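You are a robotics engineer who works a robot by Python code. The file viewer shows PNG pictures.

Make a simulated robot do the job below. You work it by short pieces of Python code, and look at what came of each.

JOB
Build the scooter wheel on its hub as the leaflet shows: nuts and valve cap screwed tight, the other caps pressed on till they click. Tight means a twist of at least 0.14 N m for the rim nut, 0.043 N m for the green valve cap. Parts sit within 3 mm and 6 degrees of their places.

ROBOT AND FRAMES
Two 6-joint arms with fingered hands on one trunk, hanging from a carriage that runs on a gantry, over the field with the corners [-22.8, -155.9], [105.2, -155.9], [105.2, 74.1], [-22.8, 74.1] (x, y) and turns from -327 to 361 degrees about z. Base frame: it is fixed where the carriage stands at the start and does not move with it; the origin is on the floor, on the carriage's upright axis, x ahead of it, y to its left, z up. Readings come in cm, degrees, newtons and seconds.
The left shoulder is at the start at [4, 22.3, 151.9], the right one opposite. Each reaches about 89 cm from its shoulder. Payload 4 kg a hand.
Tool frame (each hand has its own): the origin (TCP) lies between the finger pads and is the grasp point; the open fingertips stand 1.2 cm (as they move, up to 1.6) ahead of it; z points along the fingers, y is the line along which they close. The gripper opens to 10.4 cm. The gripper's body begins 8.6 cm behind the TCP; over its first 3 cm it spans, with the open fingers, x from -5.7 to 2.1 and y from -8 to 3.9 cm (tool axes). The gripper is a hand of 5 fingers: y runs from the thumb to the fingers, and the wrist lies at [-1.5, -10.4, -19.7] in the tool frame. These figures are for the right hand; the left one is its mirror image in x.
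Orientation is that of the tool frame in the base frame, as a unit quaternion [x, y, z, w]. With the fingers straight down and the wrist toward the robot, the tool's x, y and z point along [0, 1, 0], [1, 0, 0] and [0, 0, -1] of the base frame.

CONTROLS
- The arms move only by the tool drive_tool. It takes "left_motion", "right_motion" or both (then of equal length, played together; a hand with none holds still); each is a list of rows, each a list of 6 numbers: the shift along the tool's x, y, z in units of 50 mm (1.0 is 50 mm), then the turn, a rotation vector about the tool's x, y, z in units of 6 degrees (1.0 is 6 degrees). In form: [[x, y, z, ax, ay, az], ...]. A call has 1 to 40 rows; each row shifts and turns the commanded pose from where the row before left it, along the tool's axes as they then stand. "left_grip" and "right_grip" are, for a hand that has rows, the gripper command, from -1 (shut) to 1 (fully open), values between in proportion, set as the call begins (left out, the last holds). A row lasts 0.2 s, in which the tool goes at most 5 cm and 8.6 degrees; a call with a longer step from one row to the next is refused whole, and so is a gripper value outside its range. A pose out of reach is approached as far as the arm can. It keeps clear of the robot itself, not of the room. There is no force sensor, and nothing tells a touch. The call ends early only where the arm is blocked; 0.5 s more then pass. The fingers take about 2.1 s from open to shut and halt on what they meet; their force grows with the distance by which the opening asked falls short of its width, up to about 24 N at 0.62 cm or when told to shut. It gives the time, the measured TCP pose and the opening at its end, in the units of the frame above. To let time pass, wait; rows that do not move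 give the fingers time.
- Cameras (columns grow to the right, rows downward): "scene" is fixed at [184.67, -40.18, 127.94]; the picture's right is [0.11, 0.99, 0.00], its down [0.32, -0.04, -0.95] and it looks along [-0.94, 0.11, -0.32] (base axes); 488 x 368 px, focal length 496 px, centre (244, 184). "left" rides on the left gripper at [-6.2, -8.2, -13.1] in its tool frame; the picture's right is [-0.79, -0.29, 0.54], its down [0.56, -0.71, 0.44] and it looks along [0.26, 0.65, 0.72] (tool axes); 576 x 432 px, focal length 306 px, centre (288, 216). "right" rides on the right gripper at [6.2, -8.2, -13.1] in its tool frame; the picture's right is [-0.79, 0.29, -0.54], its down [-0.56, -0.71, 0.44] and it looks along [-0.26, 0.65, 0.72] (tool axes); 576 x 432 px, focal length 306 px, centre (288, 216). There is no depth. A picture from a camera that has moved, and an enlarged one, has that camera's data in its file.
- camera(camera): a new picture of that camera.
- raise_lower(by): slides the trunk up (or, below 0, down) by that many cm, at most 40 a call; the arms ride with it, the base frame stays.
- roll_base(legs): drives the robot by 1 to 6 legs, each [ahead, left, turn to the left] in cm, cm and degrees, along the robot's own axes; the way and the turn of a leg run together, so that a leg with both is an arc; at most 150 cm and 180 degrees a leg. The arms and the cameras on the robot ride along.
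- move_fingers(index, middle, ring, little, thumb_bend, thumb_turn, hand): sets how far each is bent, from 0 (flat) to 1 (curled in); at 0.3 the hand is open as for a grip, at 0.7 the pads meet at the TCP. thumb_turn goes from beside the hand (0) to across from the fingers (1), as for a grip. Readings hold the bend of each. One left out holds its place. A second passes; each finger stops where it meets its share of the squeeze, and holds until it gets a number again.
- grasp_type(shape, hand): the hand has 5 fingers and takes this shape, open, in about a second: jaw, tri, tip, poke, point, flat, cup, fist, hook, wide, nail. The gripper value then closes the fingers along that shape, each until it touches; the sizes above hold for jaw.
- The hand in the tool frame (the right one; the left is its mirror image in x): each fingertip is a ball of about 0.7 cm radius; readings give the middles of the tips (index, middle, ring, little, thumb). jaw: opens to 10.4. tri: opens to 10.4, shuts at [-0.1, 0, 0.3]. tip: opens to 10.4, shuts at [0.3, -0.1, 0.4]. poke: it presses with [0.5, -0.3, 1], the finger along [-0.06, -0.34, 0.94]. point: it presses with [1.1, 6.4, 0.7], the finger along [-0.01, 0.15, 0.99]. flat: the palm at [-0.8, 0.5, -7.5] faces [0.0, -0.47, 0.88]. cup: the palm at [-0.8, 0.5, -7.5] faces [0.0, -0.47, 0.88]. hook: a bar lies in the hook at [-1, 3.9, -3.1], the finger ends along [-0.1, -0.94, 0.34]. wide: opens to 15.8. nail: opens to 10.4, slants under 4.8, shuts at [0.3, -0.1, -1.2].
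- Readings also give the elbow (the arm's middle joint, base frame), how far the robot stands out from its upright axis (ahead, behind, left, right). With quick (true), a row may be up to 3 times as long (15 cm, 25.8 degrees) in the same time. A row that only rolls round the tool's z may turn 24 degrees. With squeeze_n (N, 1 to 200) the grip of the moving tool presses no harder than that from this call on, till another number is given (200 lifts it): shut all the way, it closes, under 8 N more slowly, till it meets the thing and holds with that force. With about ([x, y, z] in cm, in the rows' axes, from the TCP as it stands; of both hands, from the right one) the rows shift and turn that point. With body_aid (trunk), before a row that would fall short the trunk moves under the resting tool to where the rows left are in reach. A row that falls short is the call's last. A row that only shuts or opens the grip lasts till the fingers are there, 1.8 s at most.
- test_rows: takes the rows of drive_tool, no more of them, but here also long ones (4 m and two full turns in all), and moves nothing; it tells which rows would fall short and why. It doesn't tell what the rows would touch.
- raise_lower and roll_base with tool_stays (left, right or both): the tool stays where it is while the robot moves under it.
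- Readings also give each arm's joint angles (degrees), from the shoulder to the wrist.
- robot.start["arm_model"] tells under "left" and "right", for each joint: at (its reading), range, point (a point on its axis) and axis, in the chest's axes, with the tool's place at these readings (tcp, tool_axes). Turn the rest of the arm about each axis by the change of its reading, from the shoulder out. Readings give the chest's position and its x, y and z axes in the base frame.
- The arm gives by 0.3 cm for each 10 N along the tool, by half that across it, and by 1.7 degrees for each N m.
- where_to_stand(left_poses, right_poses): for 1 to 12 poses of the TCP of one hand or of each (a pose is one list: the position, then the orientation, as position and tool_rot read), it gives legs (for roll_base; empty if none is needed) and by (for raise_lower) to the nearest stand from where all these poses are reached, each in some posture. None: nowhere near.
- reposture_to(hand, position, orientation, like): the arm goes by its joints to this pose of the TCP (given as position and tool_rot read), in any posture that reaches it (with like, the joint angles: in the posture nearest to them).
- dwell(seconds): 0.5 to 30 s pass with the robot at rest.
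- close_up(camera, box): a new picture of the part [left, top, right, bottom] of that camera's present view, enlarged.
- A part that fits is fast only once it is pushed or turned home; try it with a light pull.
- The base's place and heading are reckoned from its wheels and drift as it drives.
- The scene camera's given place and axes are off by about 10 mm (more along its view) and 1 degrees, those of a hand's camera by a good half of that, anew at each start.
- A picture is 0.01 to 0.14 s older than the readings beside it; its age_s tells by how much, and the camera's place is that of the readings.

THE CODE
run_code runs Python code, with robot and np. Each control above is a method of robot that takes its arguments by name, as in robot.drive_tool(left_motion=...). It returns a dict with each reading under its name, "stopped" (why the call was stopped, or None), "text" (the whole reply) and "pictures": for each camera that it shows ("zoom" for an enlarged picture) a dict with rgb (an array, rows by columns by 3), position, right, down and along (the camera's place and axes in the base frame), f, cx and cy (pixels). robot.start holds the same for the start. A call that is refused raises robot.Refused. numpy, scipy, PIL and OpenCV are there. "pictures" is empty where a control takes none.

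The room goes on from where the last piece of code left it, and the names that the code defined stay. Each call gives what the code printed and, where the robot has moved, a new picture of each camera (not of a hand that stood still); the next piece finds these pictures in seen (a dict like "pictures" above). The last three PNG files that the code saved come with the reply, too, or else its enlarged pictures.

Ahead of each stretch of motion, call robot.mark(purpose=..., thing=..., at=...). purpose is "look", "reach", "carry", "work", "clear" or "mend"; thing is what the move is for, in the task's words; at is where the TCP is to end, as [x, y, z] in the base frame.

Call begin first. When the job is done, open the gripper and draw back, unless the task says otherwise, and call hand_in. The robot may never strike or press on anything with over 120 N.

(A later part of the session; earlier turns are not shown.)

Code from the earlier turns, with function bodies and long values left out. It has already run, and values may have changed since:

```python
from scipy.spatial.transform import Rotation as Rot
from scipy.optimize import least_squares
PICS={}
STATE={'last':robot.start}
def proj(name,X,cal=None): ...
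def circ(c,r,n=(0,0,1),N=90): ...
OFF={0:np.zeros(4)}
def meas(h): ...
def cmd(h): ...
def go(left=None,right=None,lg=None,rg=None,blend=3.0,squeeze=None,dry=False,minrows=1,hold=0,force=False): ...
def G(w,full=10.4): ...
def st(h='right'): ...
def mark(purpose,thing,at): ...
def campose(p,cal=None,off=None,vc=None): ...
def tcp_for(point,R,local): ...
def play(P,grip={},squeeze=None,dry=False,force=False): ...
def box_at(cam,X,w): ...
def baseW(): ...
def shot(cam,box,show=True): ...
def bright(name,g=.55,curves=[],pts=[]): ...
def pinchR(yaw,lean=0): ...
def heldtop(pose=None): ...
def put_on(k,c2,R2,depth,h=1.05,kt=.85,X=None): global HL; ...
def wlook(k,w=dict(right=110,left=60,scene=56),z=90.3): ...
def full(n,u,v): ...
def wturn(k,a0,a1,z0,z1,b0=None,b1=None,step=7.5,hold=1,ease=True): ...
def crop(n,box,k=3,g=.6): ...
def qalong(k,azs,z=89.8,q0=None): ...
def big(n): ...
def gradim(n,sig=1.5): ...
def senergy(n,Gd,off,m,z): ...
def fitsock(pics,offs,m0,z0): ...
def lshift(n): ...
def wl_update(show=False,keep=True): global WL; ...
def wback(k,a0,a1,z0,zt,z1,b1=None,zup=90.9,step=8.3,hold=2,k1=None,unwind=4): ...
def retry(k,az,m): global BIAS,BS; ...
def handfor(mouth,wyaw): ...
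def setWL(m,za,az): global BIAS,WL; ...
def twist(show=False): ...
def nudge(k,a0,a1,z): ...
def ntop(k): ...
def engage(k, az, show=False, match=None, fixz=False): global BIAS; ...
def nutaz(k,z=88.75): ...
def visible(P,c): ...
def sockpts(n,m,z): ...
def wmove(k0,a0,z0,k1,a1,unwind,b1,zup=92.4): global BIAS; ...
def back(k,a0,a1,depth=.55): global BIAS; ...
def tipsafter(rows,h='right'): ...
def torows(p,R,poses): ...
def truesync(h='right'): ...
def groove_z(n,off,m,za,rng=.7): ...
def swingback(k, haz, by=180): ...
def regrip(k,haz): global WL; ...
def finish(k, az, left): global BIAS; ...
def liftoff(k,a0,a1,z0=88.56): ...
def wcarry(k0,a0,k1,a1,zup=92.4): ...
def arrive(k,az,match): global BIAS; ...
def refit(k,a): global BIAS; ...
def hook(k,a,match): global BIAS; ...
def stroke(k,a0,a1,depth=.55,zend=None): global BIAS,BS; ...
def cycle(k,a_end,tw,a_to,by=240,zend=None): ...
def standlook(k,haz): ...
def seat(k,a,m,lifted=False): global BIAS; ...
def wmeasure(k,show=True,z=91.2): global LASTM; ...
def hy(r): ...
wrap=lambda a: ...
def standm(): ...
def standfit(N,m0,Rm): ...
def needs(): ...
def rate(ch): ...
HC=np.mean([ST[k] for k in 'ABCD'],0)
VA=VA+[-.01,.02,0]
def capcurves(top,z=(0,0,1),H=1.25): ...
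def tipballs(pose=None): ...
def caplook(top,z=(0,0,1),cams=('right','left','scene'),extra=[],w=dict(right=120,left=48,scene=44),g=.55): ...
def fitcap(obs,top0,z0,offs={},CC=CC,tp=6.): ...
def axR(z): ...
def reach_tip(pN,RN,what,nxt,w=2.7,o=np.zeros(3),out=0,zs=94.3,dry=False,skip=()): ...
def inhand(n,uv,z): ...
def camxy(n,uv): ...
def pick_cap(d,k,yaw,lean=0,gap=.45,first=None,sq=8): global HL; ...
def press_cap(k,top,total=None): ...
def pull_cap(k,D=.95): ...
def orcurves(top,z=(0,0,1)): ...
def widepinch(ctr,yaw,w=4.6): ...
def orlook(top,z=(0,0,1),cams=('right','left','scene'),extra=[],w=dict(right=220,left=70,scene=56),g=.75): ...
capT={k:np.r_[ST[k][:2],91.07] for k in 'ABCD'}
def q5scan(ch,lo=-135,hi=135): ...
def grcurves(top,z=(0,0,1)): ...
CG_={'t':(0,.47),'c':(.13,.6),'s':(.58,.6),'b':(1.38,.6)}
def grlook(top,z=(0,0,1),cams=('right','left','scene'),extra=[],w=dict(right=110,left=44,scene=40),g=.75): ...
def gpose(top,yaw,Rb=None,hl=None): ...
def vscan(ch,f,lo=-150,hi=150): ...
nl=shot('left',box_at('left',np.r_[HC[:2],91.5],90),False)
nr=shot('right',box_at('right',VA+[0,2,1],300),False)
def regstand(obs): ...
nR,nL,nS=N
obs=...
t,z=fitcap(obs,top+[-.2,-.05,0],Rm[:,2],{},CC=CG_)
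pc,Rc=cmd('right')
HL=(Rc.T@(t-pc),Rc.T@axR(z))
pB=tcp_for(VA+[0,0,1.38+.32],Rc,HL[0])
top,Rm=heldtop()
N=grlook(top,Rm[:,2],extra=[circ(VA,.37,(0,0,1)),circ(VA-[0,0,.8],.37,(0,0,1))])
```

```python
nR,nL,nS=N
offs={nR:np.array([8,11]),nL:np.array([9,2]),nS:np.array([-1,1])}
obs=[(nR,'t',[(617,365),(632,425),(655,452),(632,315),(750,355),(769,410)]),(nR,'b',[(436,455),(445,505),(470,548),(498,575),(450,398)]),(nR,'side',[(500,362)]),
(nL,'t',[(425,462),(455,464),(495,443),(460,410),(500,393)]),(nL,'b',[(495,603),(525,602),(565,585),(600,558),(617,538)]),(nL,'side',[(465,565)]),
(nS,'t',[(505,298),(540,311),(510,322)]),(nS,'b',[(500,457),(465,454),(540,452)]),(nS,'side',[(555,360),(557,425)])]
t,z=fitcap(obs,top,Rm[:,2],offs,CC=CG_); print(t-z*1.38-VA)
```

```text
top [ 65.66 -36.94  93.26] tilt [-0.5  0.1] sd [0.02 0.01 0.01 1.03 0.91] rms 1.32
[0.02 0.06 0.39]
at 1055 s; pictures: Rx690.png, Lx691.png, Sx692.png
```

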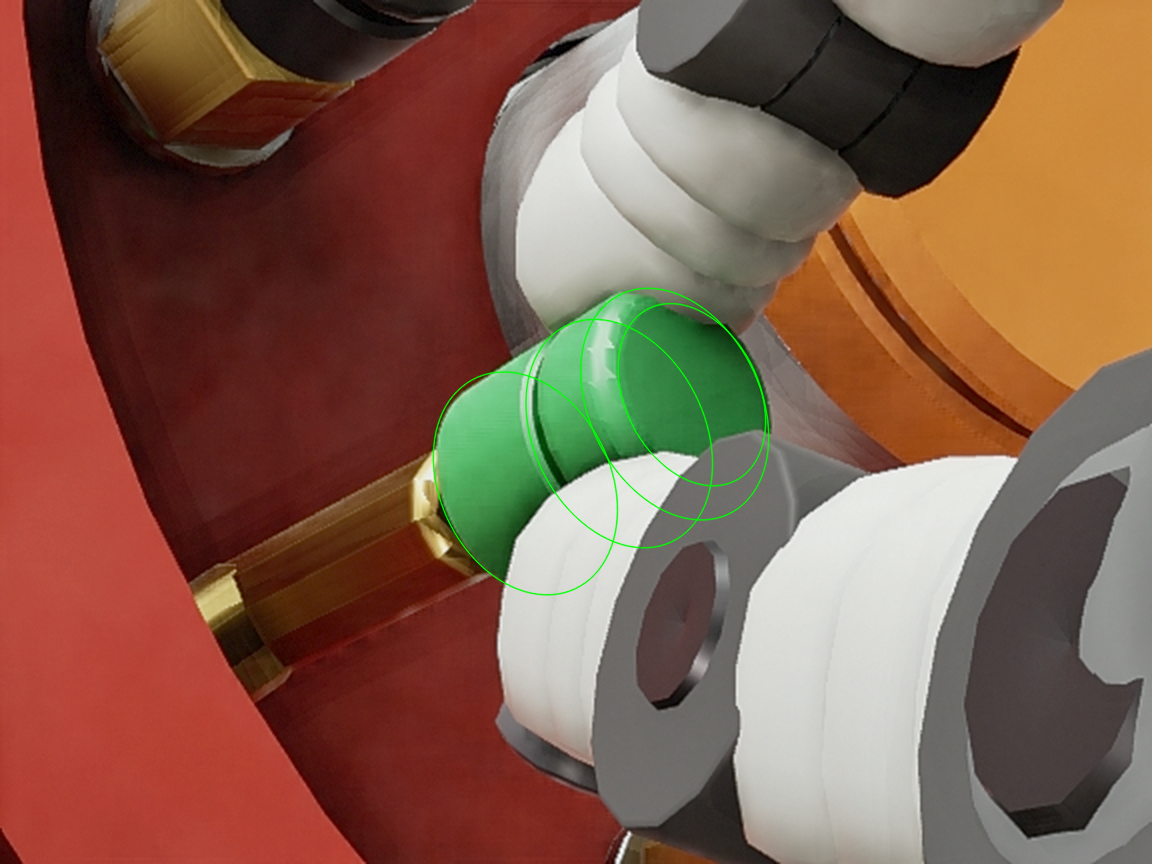

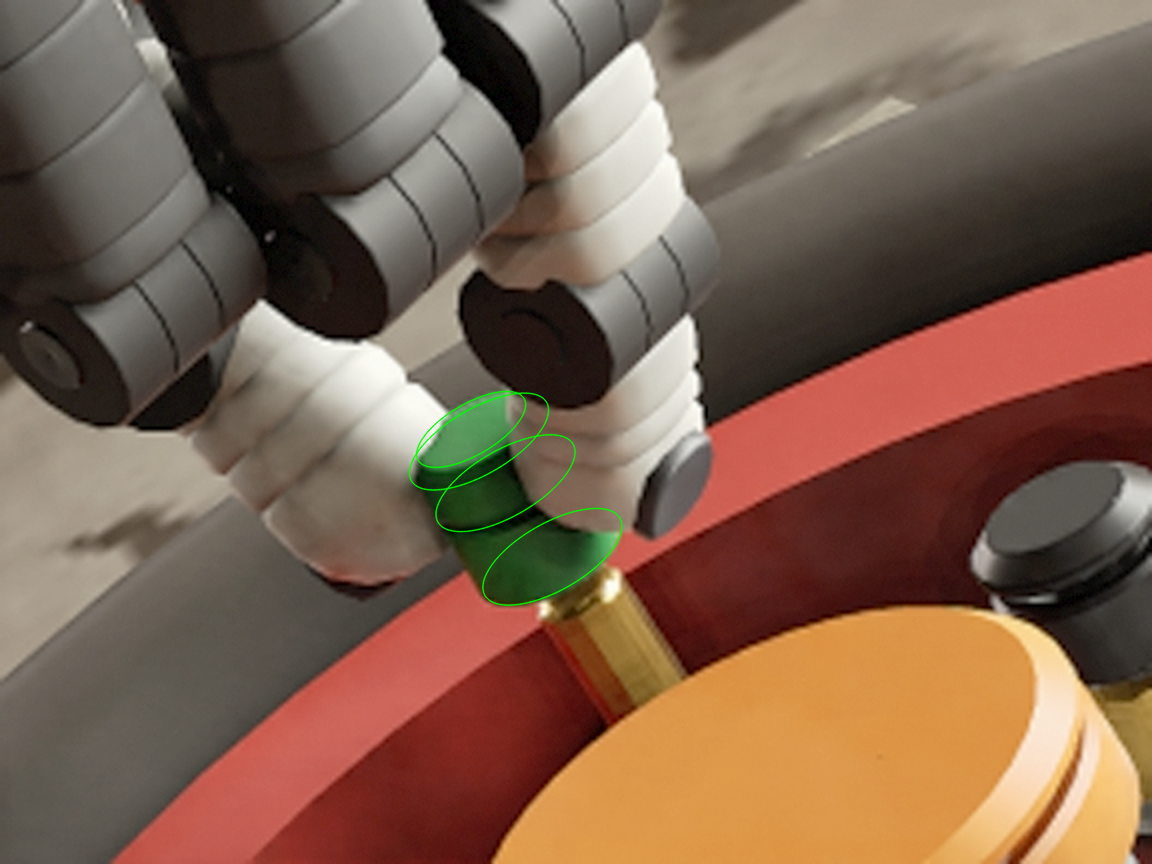

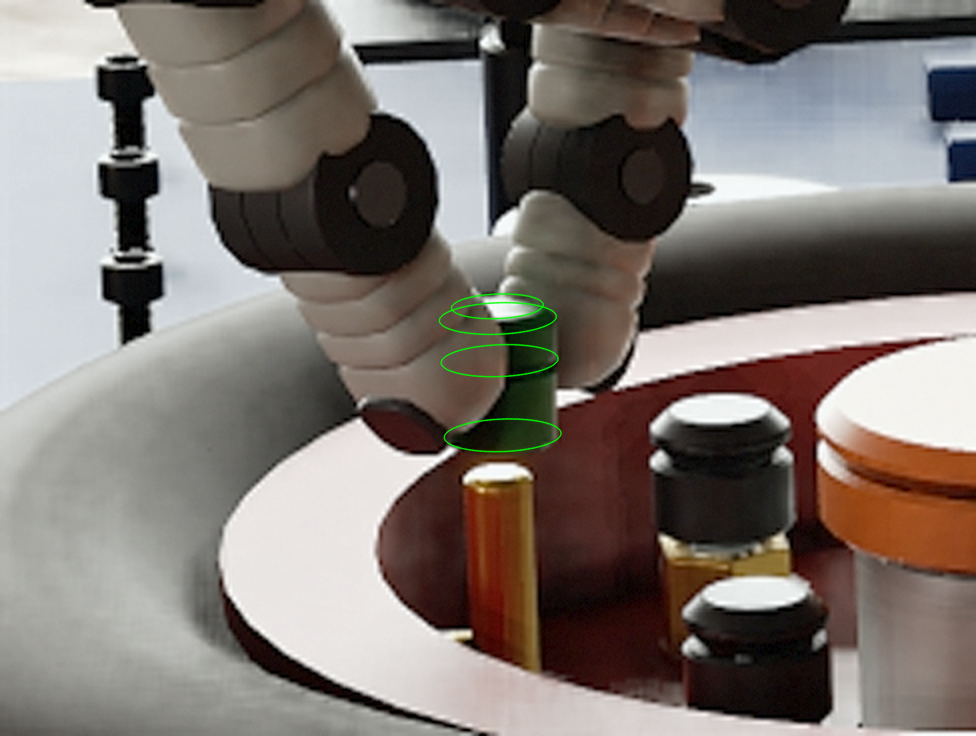

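```python
t=np.r_[VA[:2]+[.015,.035],VA[2]+.35+1.38]
top,Rm=put_on(None,t,np.eye(3),.45,h=1.38,kt=0,X=VA)
N=grlook(top,Rm[:,2],extra=[circ(VA-[0,0,.8],.37,(0,0,1))]); print(top-VA)
```

```text
right t 1055.7 pos [ 65.97 -36.7   92.41] err [ 0.09  0.02 -0.03] roterr [0.13 0.01 0.06] w 0.41 bend [0.69, 1.0, 1.0, 1.0, 0.67, 1.0] 
  tips [[0.58, 0.75, 0.43], [-0.96, -0.32, -5.95], [-2.74, -0.43, -6.65], [-4.33, -0.69, -7.09], [0.06, -1.04, 0.19]] q [-6.3, 30.8, 0.0, 87.4, 66.6, -102.2, -124.4]
['Rx693', 'Lx694', 'Sx695'] [[686.0, 378.0], [485.0, 421.0], [495.0, 310.0]]
[ 0.   -0.    0.93]
at 1056 s; pictures: scene, right, Rx693.png, Lx694.png, Sx695.png
```

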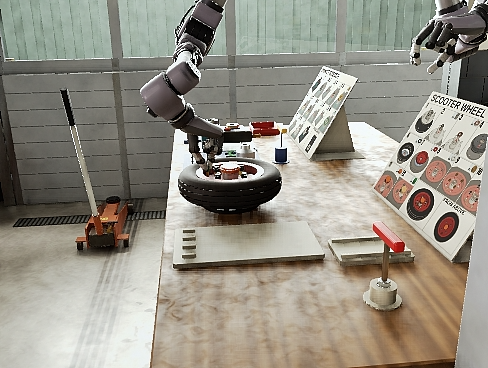

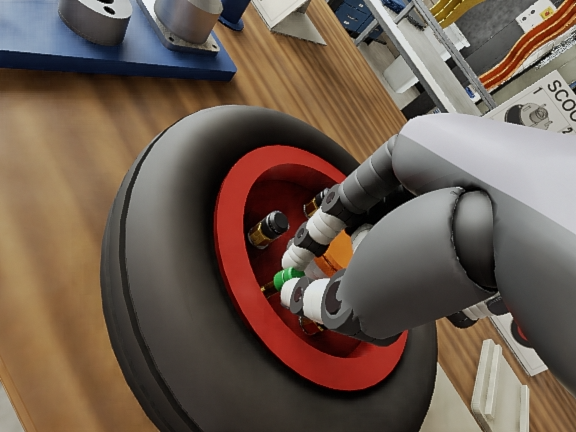

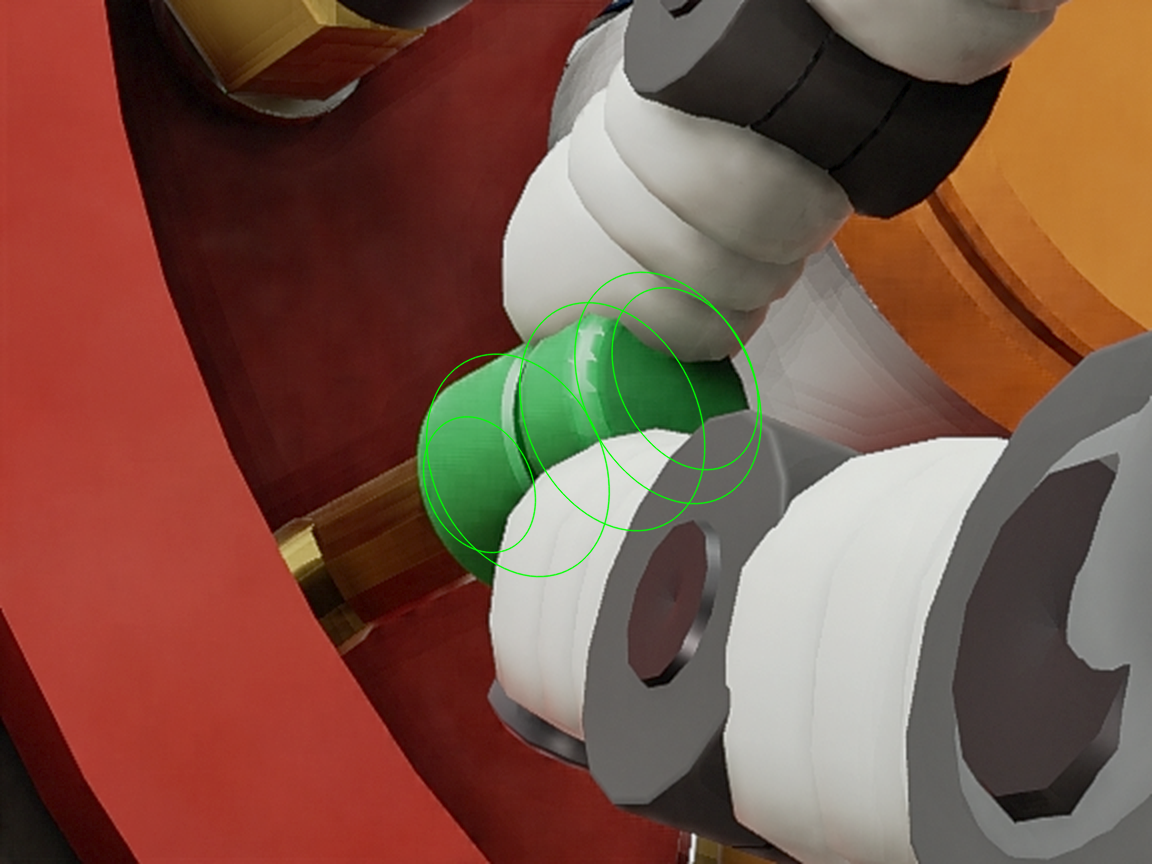

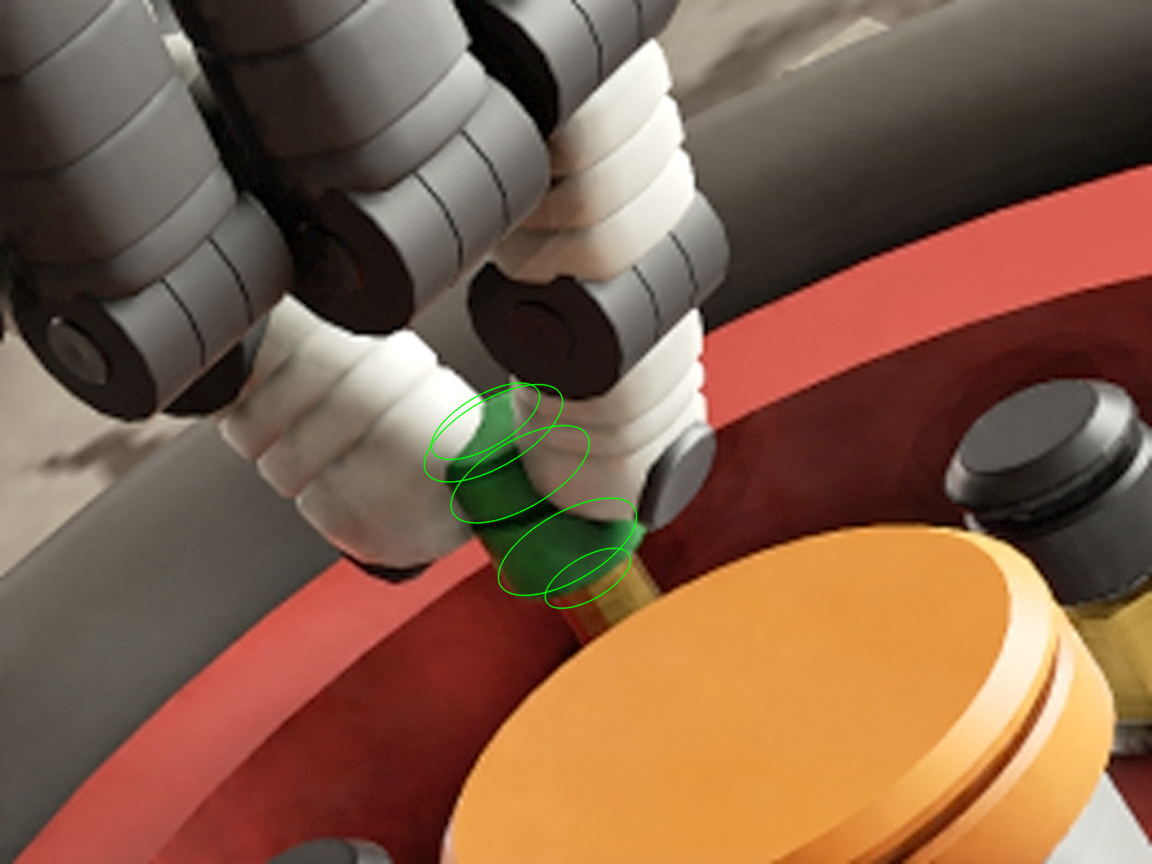

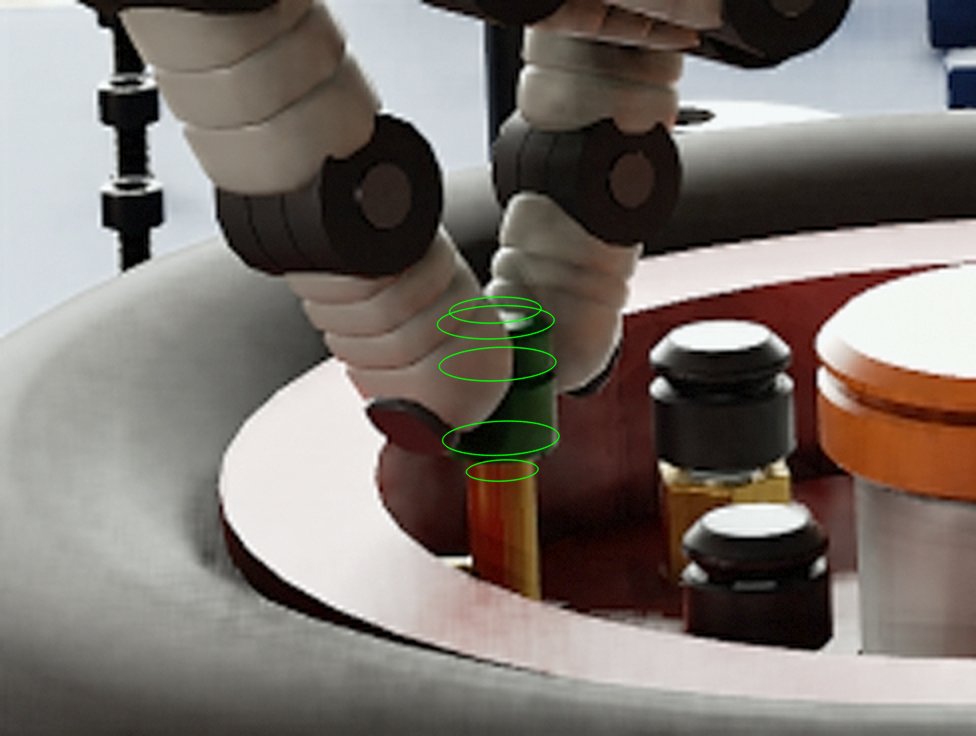

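```python
pc,Rc=cmd('right'); play({'right':[(pc+[0,0,-d],Rc) for d in(.08,.2,.3,.3)]}); st('right')
top=VA+[0,0,.58]; N=grlook(top,extra=[circ(VA-[0,0,.8],.37,(0,0,1))])
```

```text
right t 1057.0 pos [ 65.9  -36.84  92.44] err [ 0.02 -0.12  0.3 ] roterr [-0.12  0.06  0.06] w 0.59 bend [0.71, 1.0, 1.0, 1.0, 0.67, 1.0] 
  tips [[0.68, 0.59, 0.33], [-0.96, -0.32, -5.95], [-2.74, -0.43, -6.65], [-4.33, -0.69, -7.09], [-0.1, -0.92, 0.18]] q [-6.3, 30.6, 0.0, 87.3, 66.4, -102.2, -124.5]
['Rx696', 'Lx697', 'Sx698'] [[683.0, 382.0], [482.0, 390.0], [497.0, 318.0]]
at 1057 s; pictures: scene, Rx696.png, Lx697.png, Sx698.png
```

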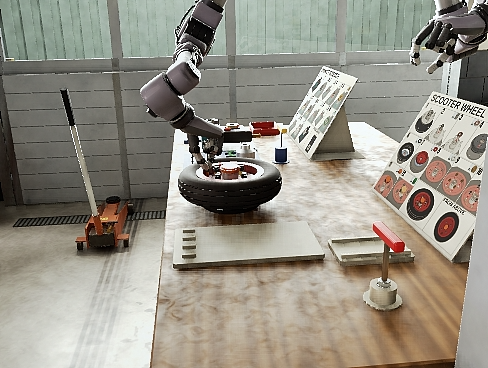

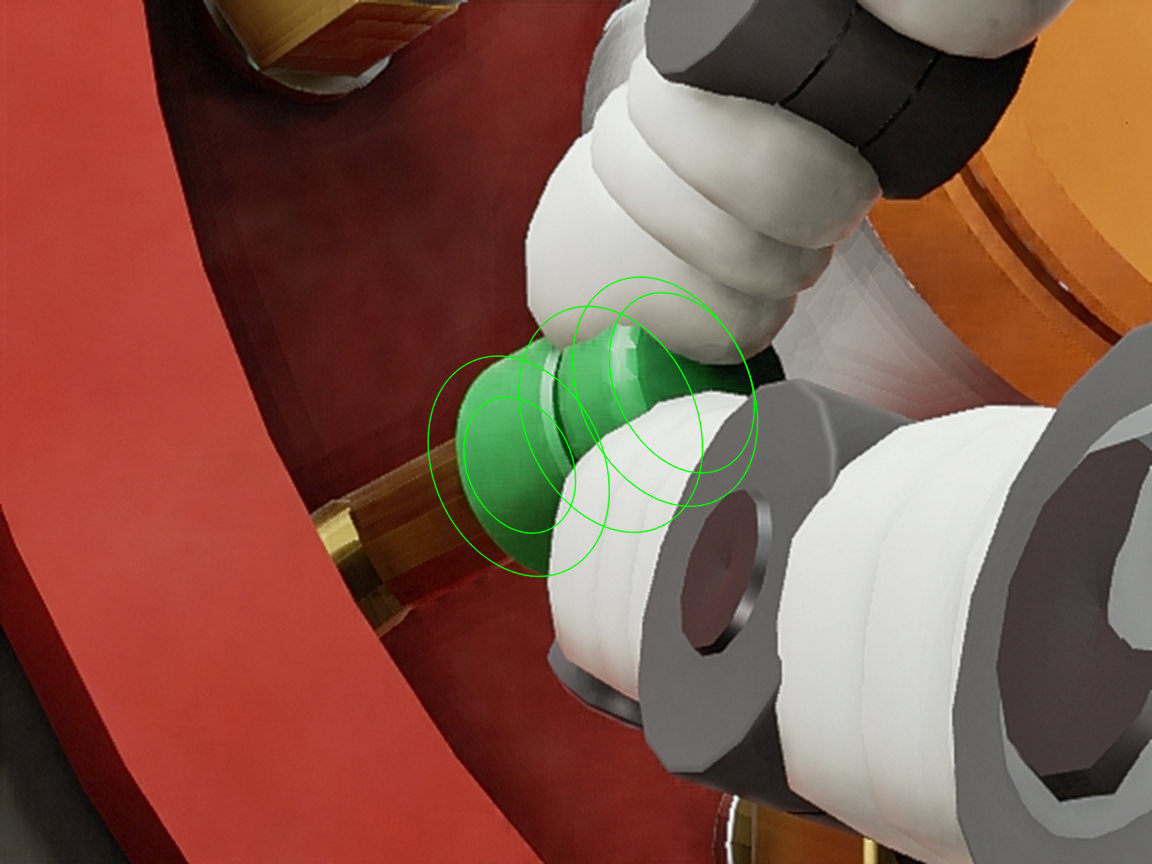

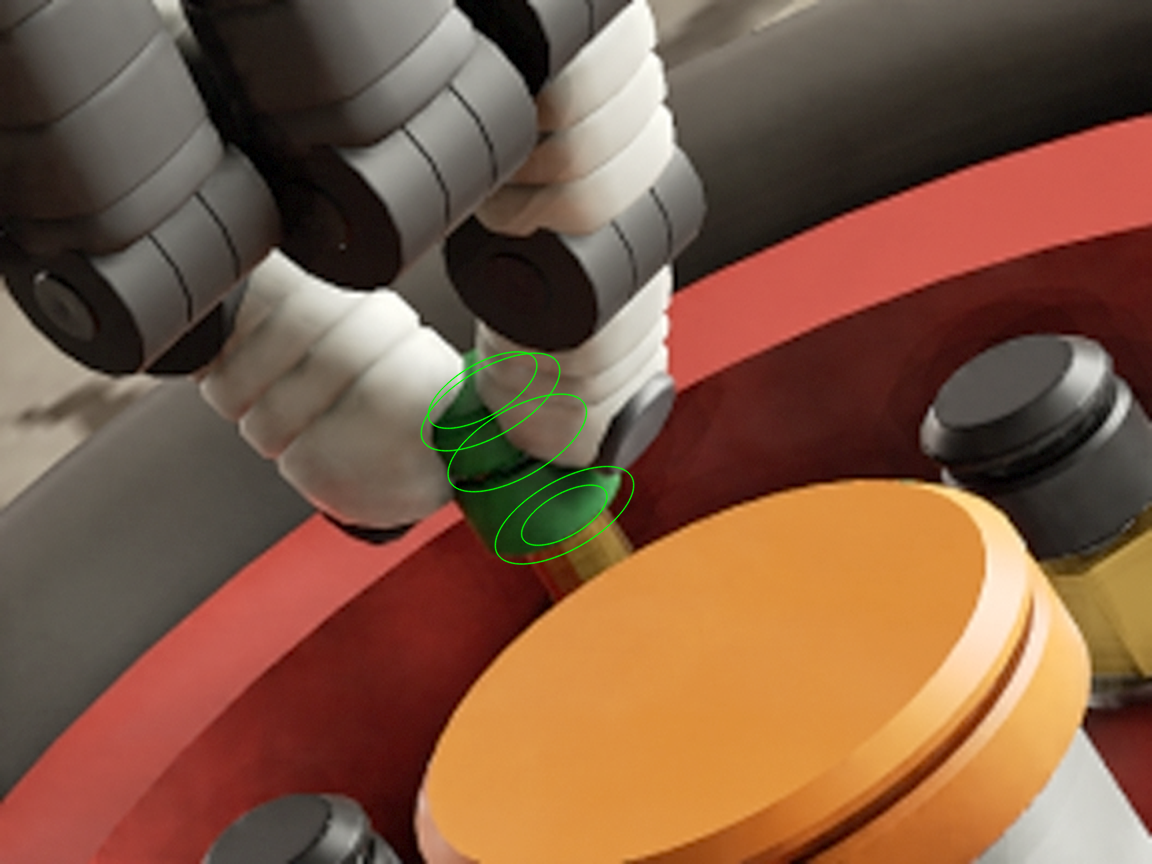

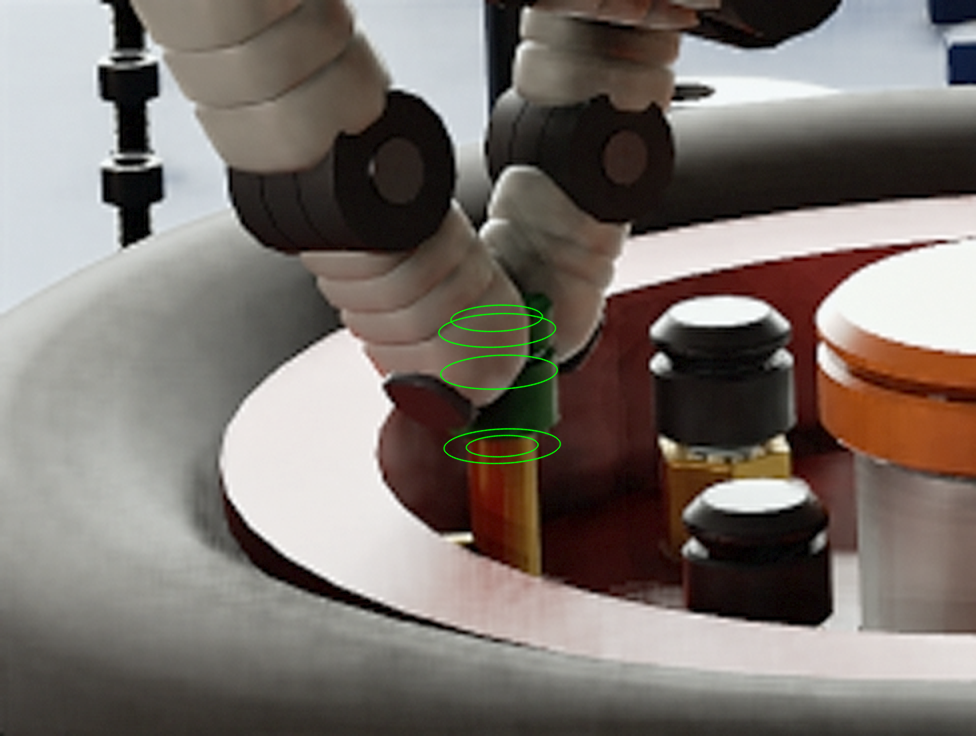

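```python
pc,Rc=cmd('right'); mark('work','green valve cap',pc)
play({'right':[(pc+[0,0,-d],Rc) for d in(0,.02,.04,.04)]},{'right':-1},squeeze=2); st('right')
top=VA+[0,0,1.38-.51]; N=grlook(top,extra=[circ(VA-[0,0,.8],.37,(0,0,1))]); I_,T_=tipballs(); print(I_-top,T_-top)
```

```text
right t 1058.3 pos [ 65.83 -37.04  92.26] err [-0.05 -0.32  0.16] roterr [-0.15  0.17 -0.05] w 0.42 bend [0.71, 0.96, 0.98, 0.99, 0.67, 1.0] 
  tips [[0.58, 0.5, 0.4], [-1.02, -0.35, -5.35], [-2.68, -0.54, -5.98], [-4.23, -0.94, -6.6], [0.06, -1.01, 0.24]] q [-6.4, 30.8, 0.0, 87.2, 66.5, -102.2, -124.5]
['Rx699', 'Lx700', 'Sx701'] [[678.0, 401.0], [462.0, 393.0], [496.0, 316.0]]
[-0.56  0.15 -0.49] [ 0.64 -0.91 -0.41]
at 1059 s; pictures: scene, Rx699.png, Lx700.png, Sx701.png
```

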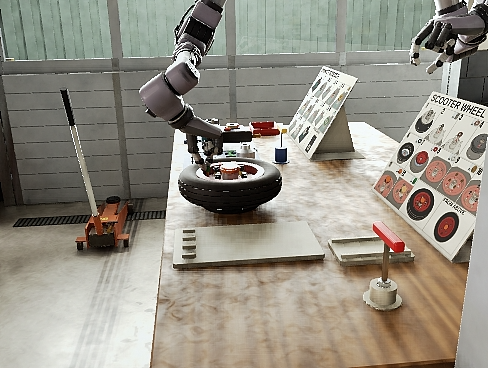

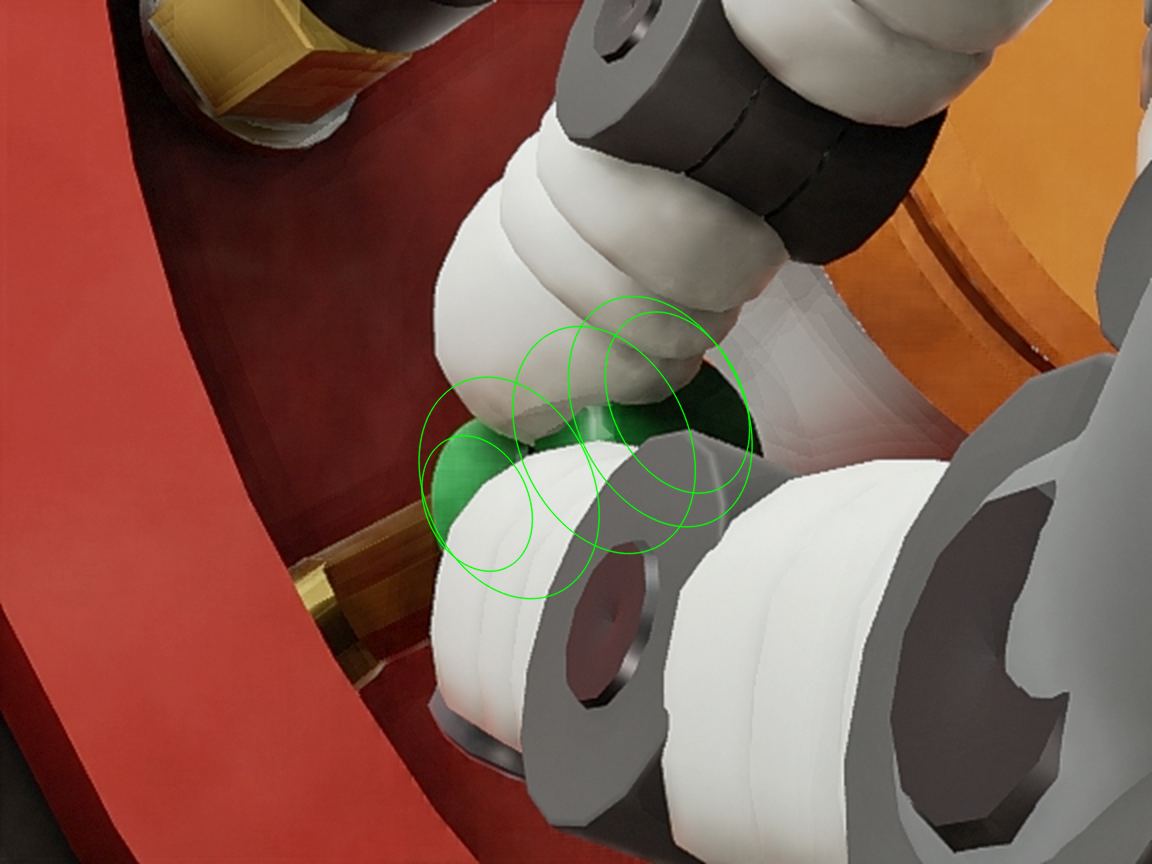

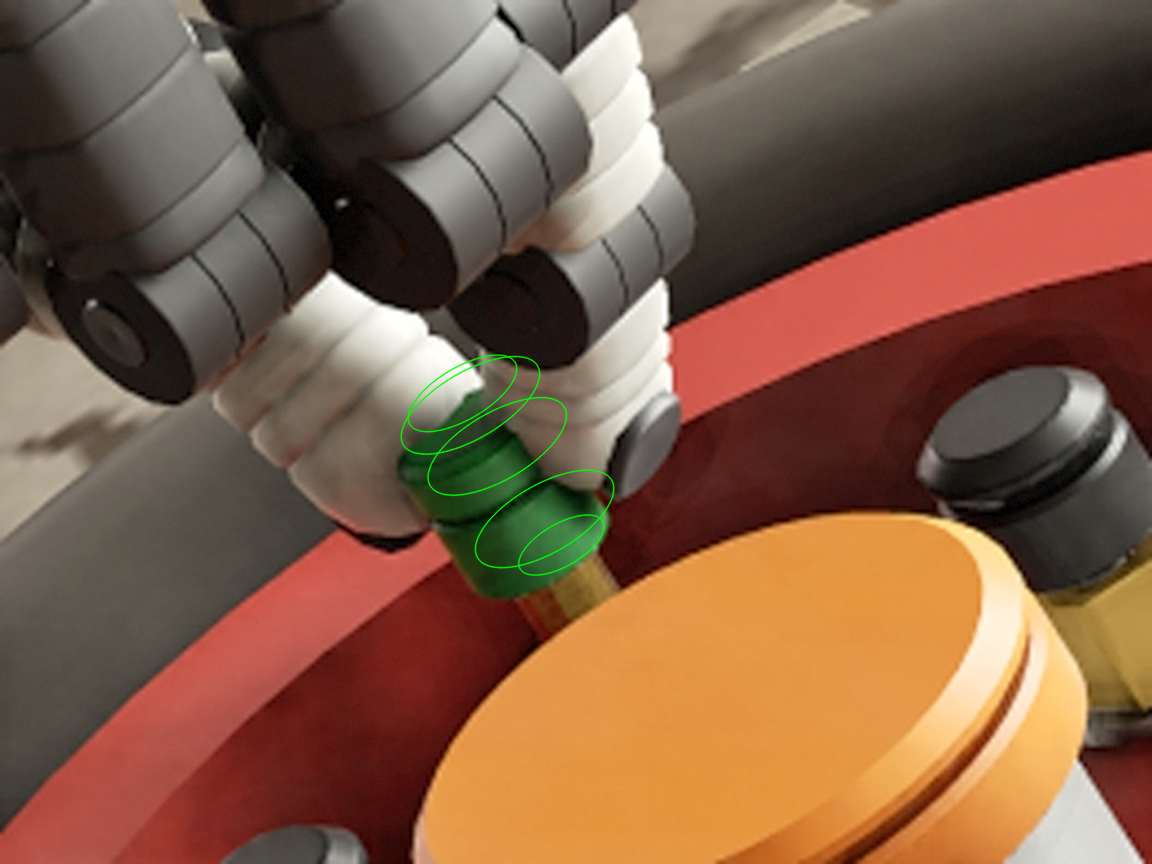

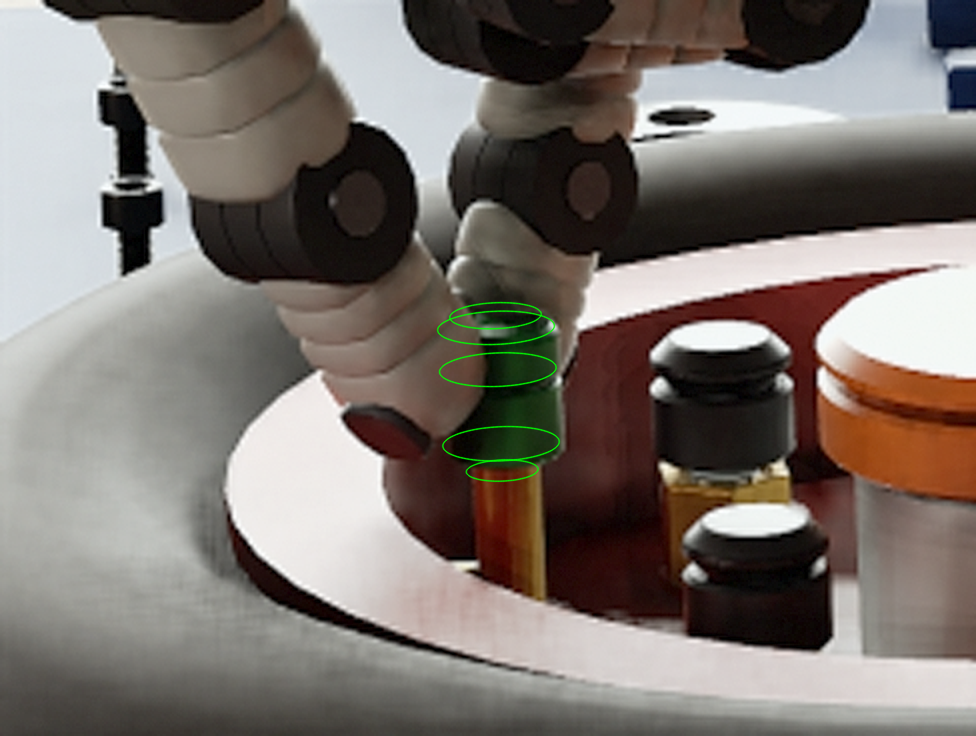

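```python
pc,Rc=cmd('right'); GTOP=VA[2]+1.38-.51
PG=np.array([.30,-.15,.34])
def vp(y,z,d=(0,0)): Rr=pinchR(y,0); return tcp_for(np.r_[VA[:2]+d,z],Rr,PG),Rr
p1,R1_=vp(132,GTOP-.62); print(p1-pc,np.degrees(Rot.from_matrix(R1_@Rc.T).as_rotvec()))
mark('mend','green valve cap',p1)
play({'right':[(pc+[0,0,d],Rc) for d in(.1,.18,.18)]},{'right':G(2.3)},squeeze=200)
go(right=[(p1,R1_,.4)],hold=1); st('right')
top=np.r_[VA[:2],GTOP]; N=grlook(top,extra=[circ(VA-[0,0,.8],.37,(0,0,1))]); I_,T_=tipballs(); print(I_-top,T_-top,[(proj(n,I_).round(),proj(n,T_).round()) for n in N])
```

```text
[-0.02 -0.04 -0.02] [-2.35  4.08 -3.  ]
right t 1061.7 pos [ 65.81 -36.84  92.09] err [-0.05 -0.08  0.01] roterr [-0.13  0.24 -0.08] w 2.42 bend [0.62, 0.93, 0.95, 0.96, 0.61, 1.0] 
  tips [[0.69, 1.72, 0.4], [-0.99, -0.37, -4.72], [-2.61, -0.71, -5.49], [-4.16, -1.06, -6.25], [-0.08, -1.91, 0.3]] q [-4.4, 28.9, 0.0, 85.3, 63.5, -104.2, -119.9]
['Rx702', 'Lx703', 'Sx704'] [[657.0, 355.0], [449.0, 408.0], [496.0, 316.0]]
[-1.25  1.41 -0.53] [ 1.08 -1.48 -0.7 ] [(array([604.,  78.]), array([538., 748.])), (array([675., 429.]), array([321., 483.])), (array([629., 324.]), array([358., 418.]))]
at 1062 s; pictures: scene, right, Rx702.png, Lx703.png, Sx704.png
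```

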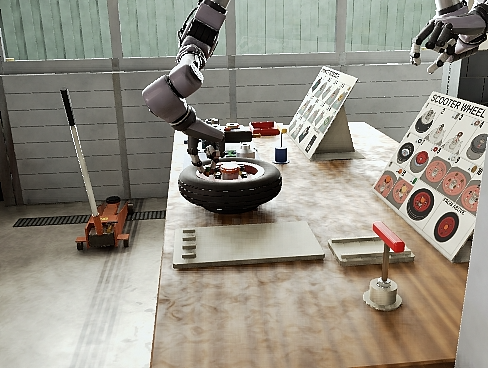

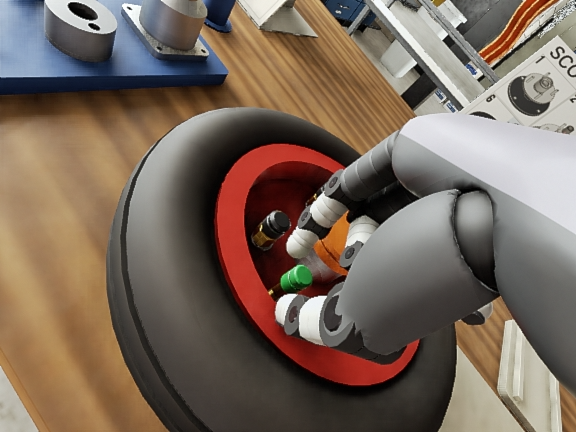

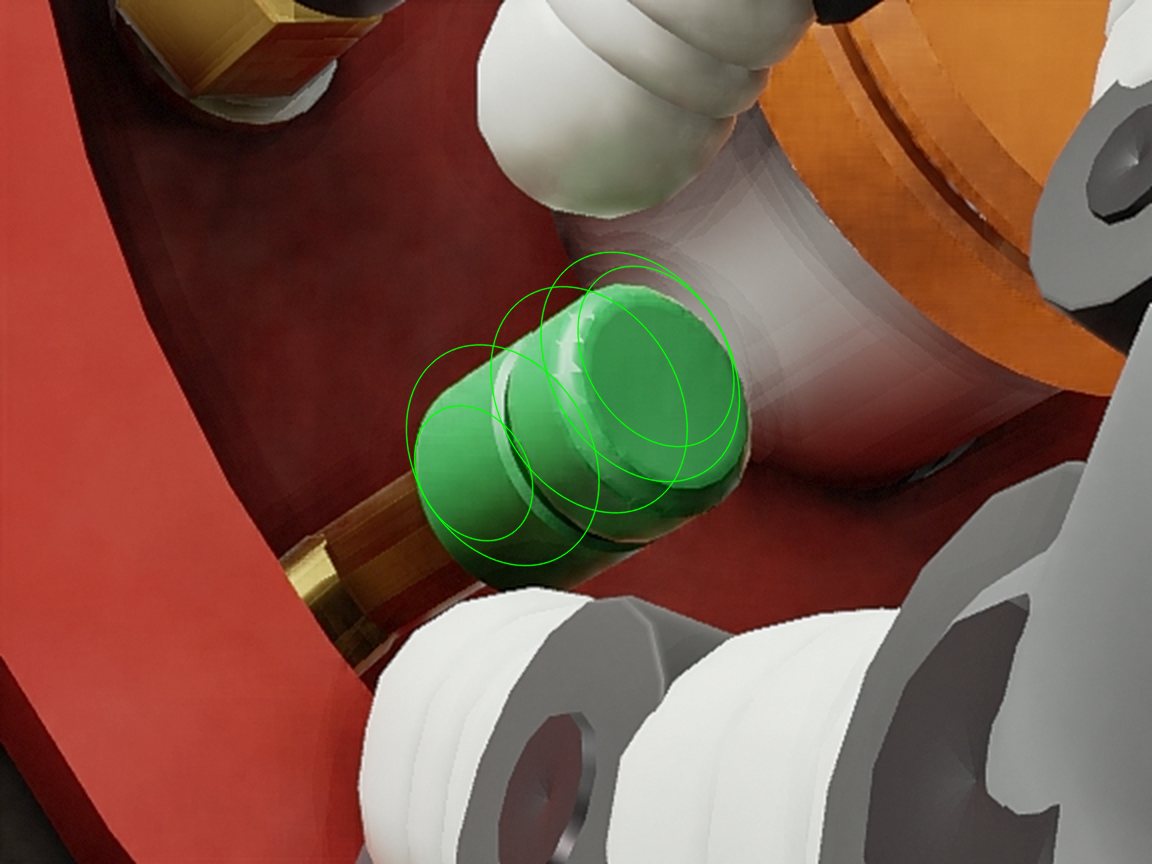

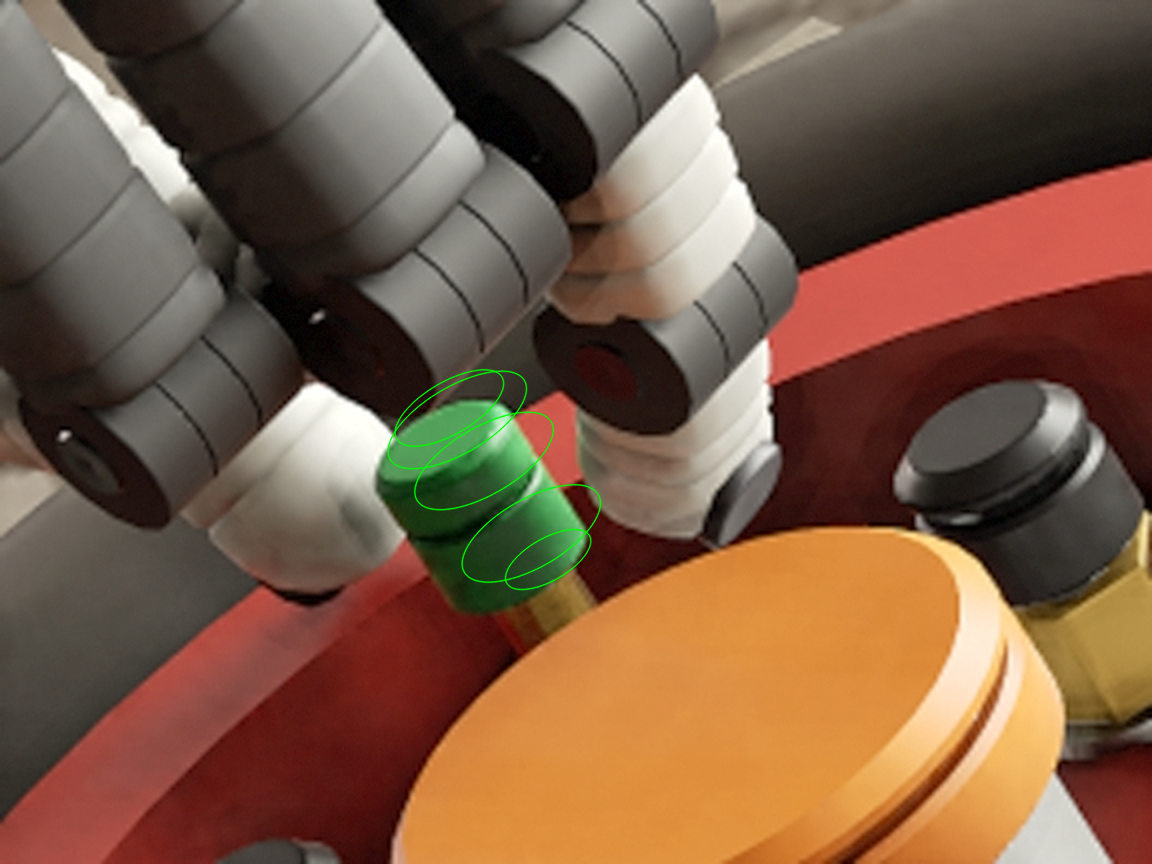

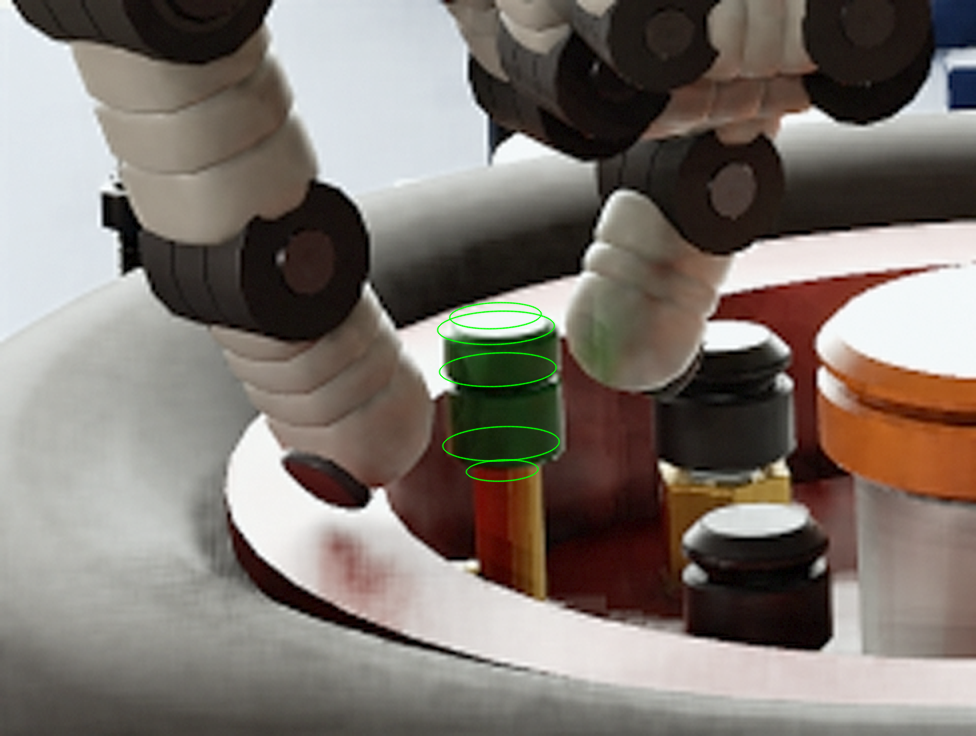

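```python
nR,nL,nS=N
oL=np.array([978,425])-proj(nL,capT['C']); oS=np.mean([np.array([719,336])-proj(nS,capT['C']),np.array([754,519])-proj(nS,capT['D'])],0)
nR2=shot('right',box_at('right',np.r_[HC[:2]+[-1,-4],91],200),False); bright(nR2,.7,[circ(capT['C'],.55,(0,0,1))]); print(proj(nR2,capT['C']),oL,oS)
obs=[(nR,'t',[(584,350),(600,420),(640,470),(690,483),(740,450),(735,370),(680,308),(620,292)]),(nR,'b',[(415,455),(425,505),(450,550),(490,585),(430,403)]),(nR,'side',[(480,368),(600,568),(690,520)]),
(nL,'t',[(385,462),(410,474),(455,458),(490,420),(470,402),(420,420)]),(nL,'b',[(460,611),(495,612),(540,594),(575,565),(591,540)]),(nL,'side',[(425,562),(560,490)]),
(nS,'t',[(452,326),(497,338),(543,325)]),(nS,'b',[(505,467),(470,464),(545,461)]),(nS,'side',[(445,360),(558,350),(450,430),(563,430)])]
t,z=fitcap(obs[3:],top+[.1,.07,-.05],(0,0,1),{nL:oL,nS:oS},CC=CG_); print(t-VA)
t2,z2=fitcap(obs,top+[.1,.07,-.05],(0,0,1),{nL:oL,nS:oS},CC=CG_); print(t2-VA); bright(nR2,.7,[circ(capT['C'],.55,(0,0,1))]+grcurves(t))
```

```text
[497.28 214.83] [-6.45 17.44] [-1.34 -1.13]
top [ 65.74 -36.97  92.3 ] tilt [-0.2 -1.6] sd [0.01 0.01 0.01 0.98 0.98] rms 0.69
[0.09 0.04 0.81]
top [ 65.77 -37.    92.28] tilt [-0.4 -1.7] sd [0.01 0.01 0.01 0.8  0.85] rms 1.52
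[0.12 0.01 0.79]
at 1062 s; pictures: Lx703.png, Sx704.png, Rx705.png
```

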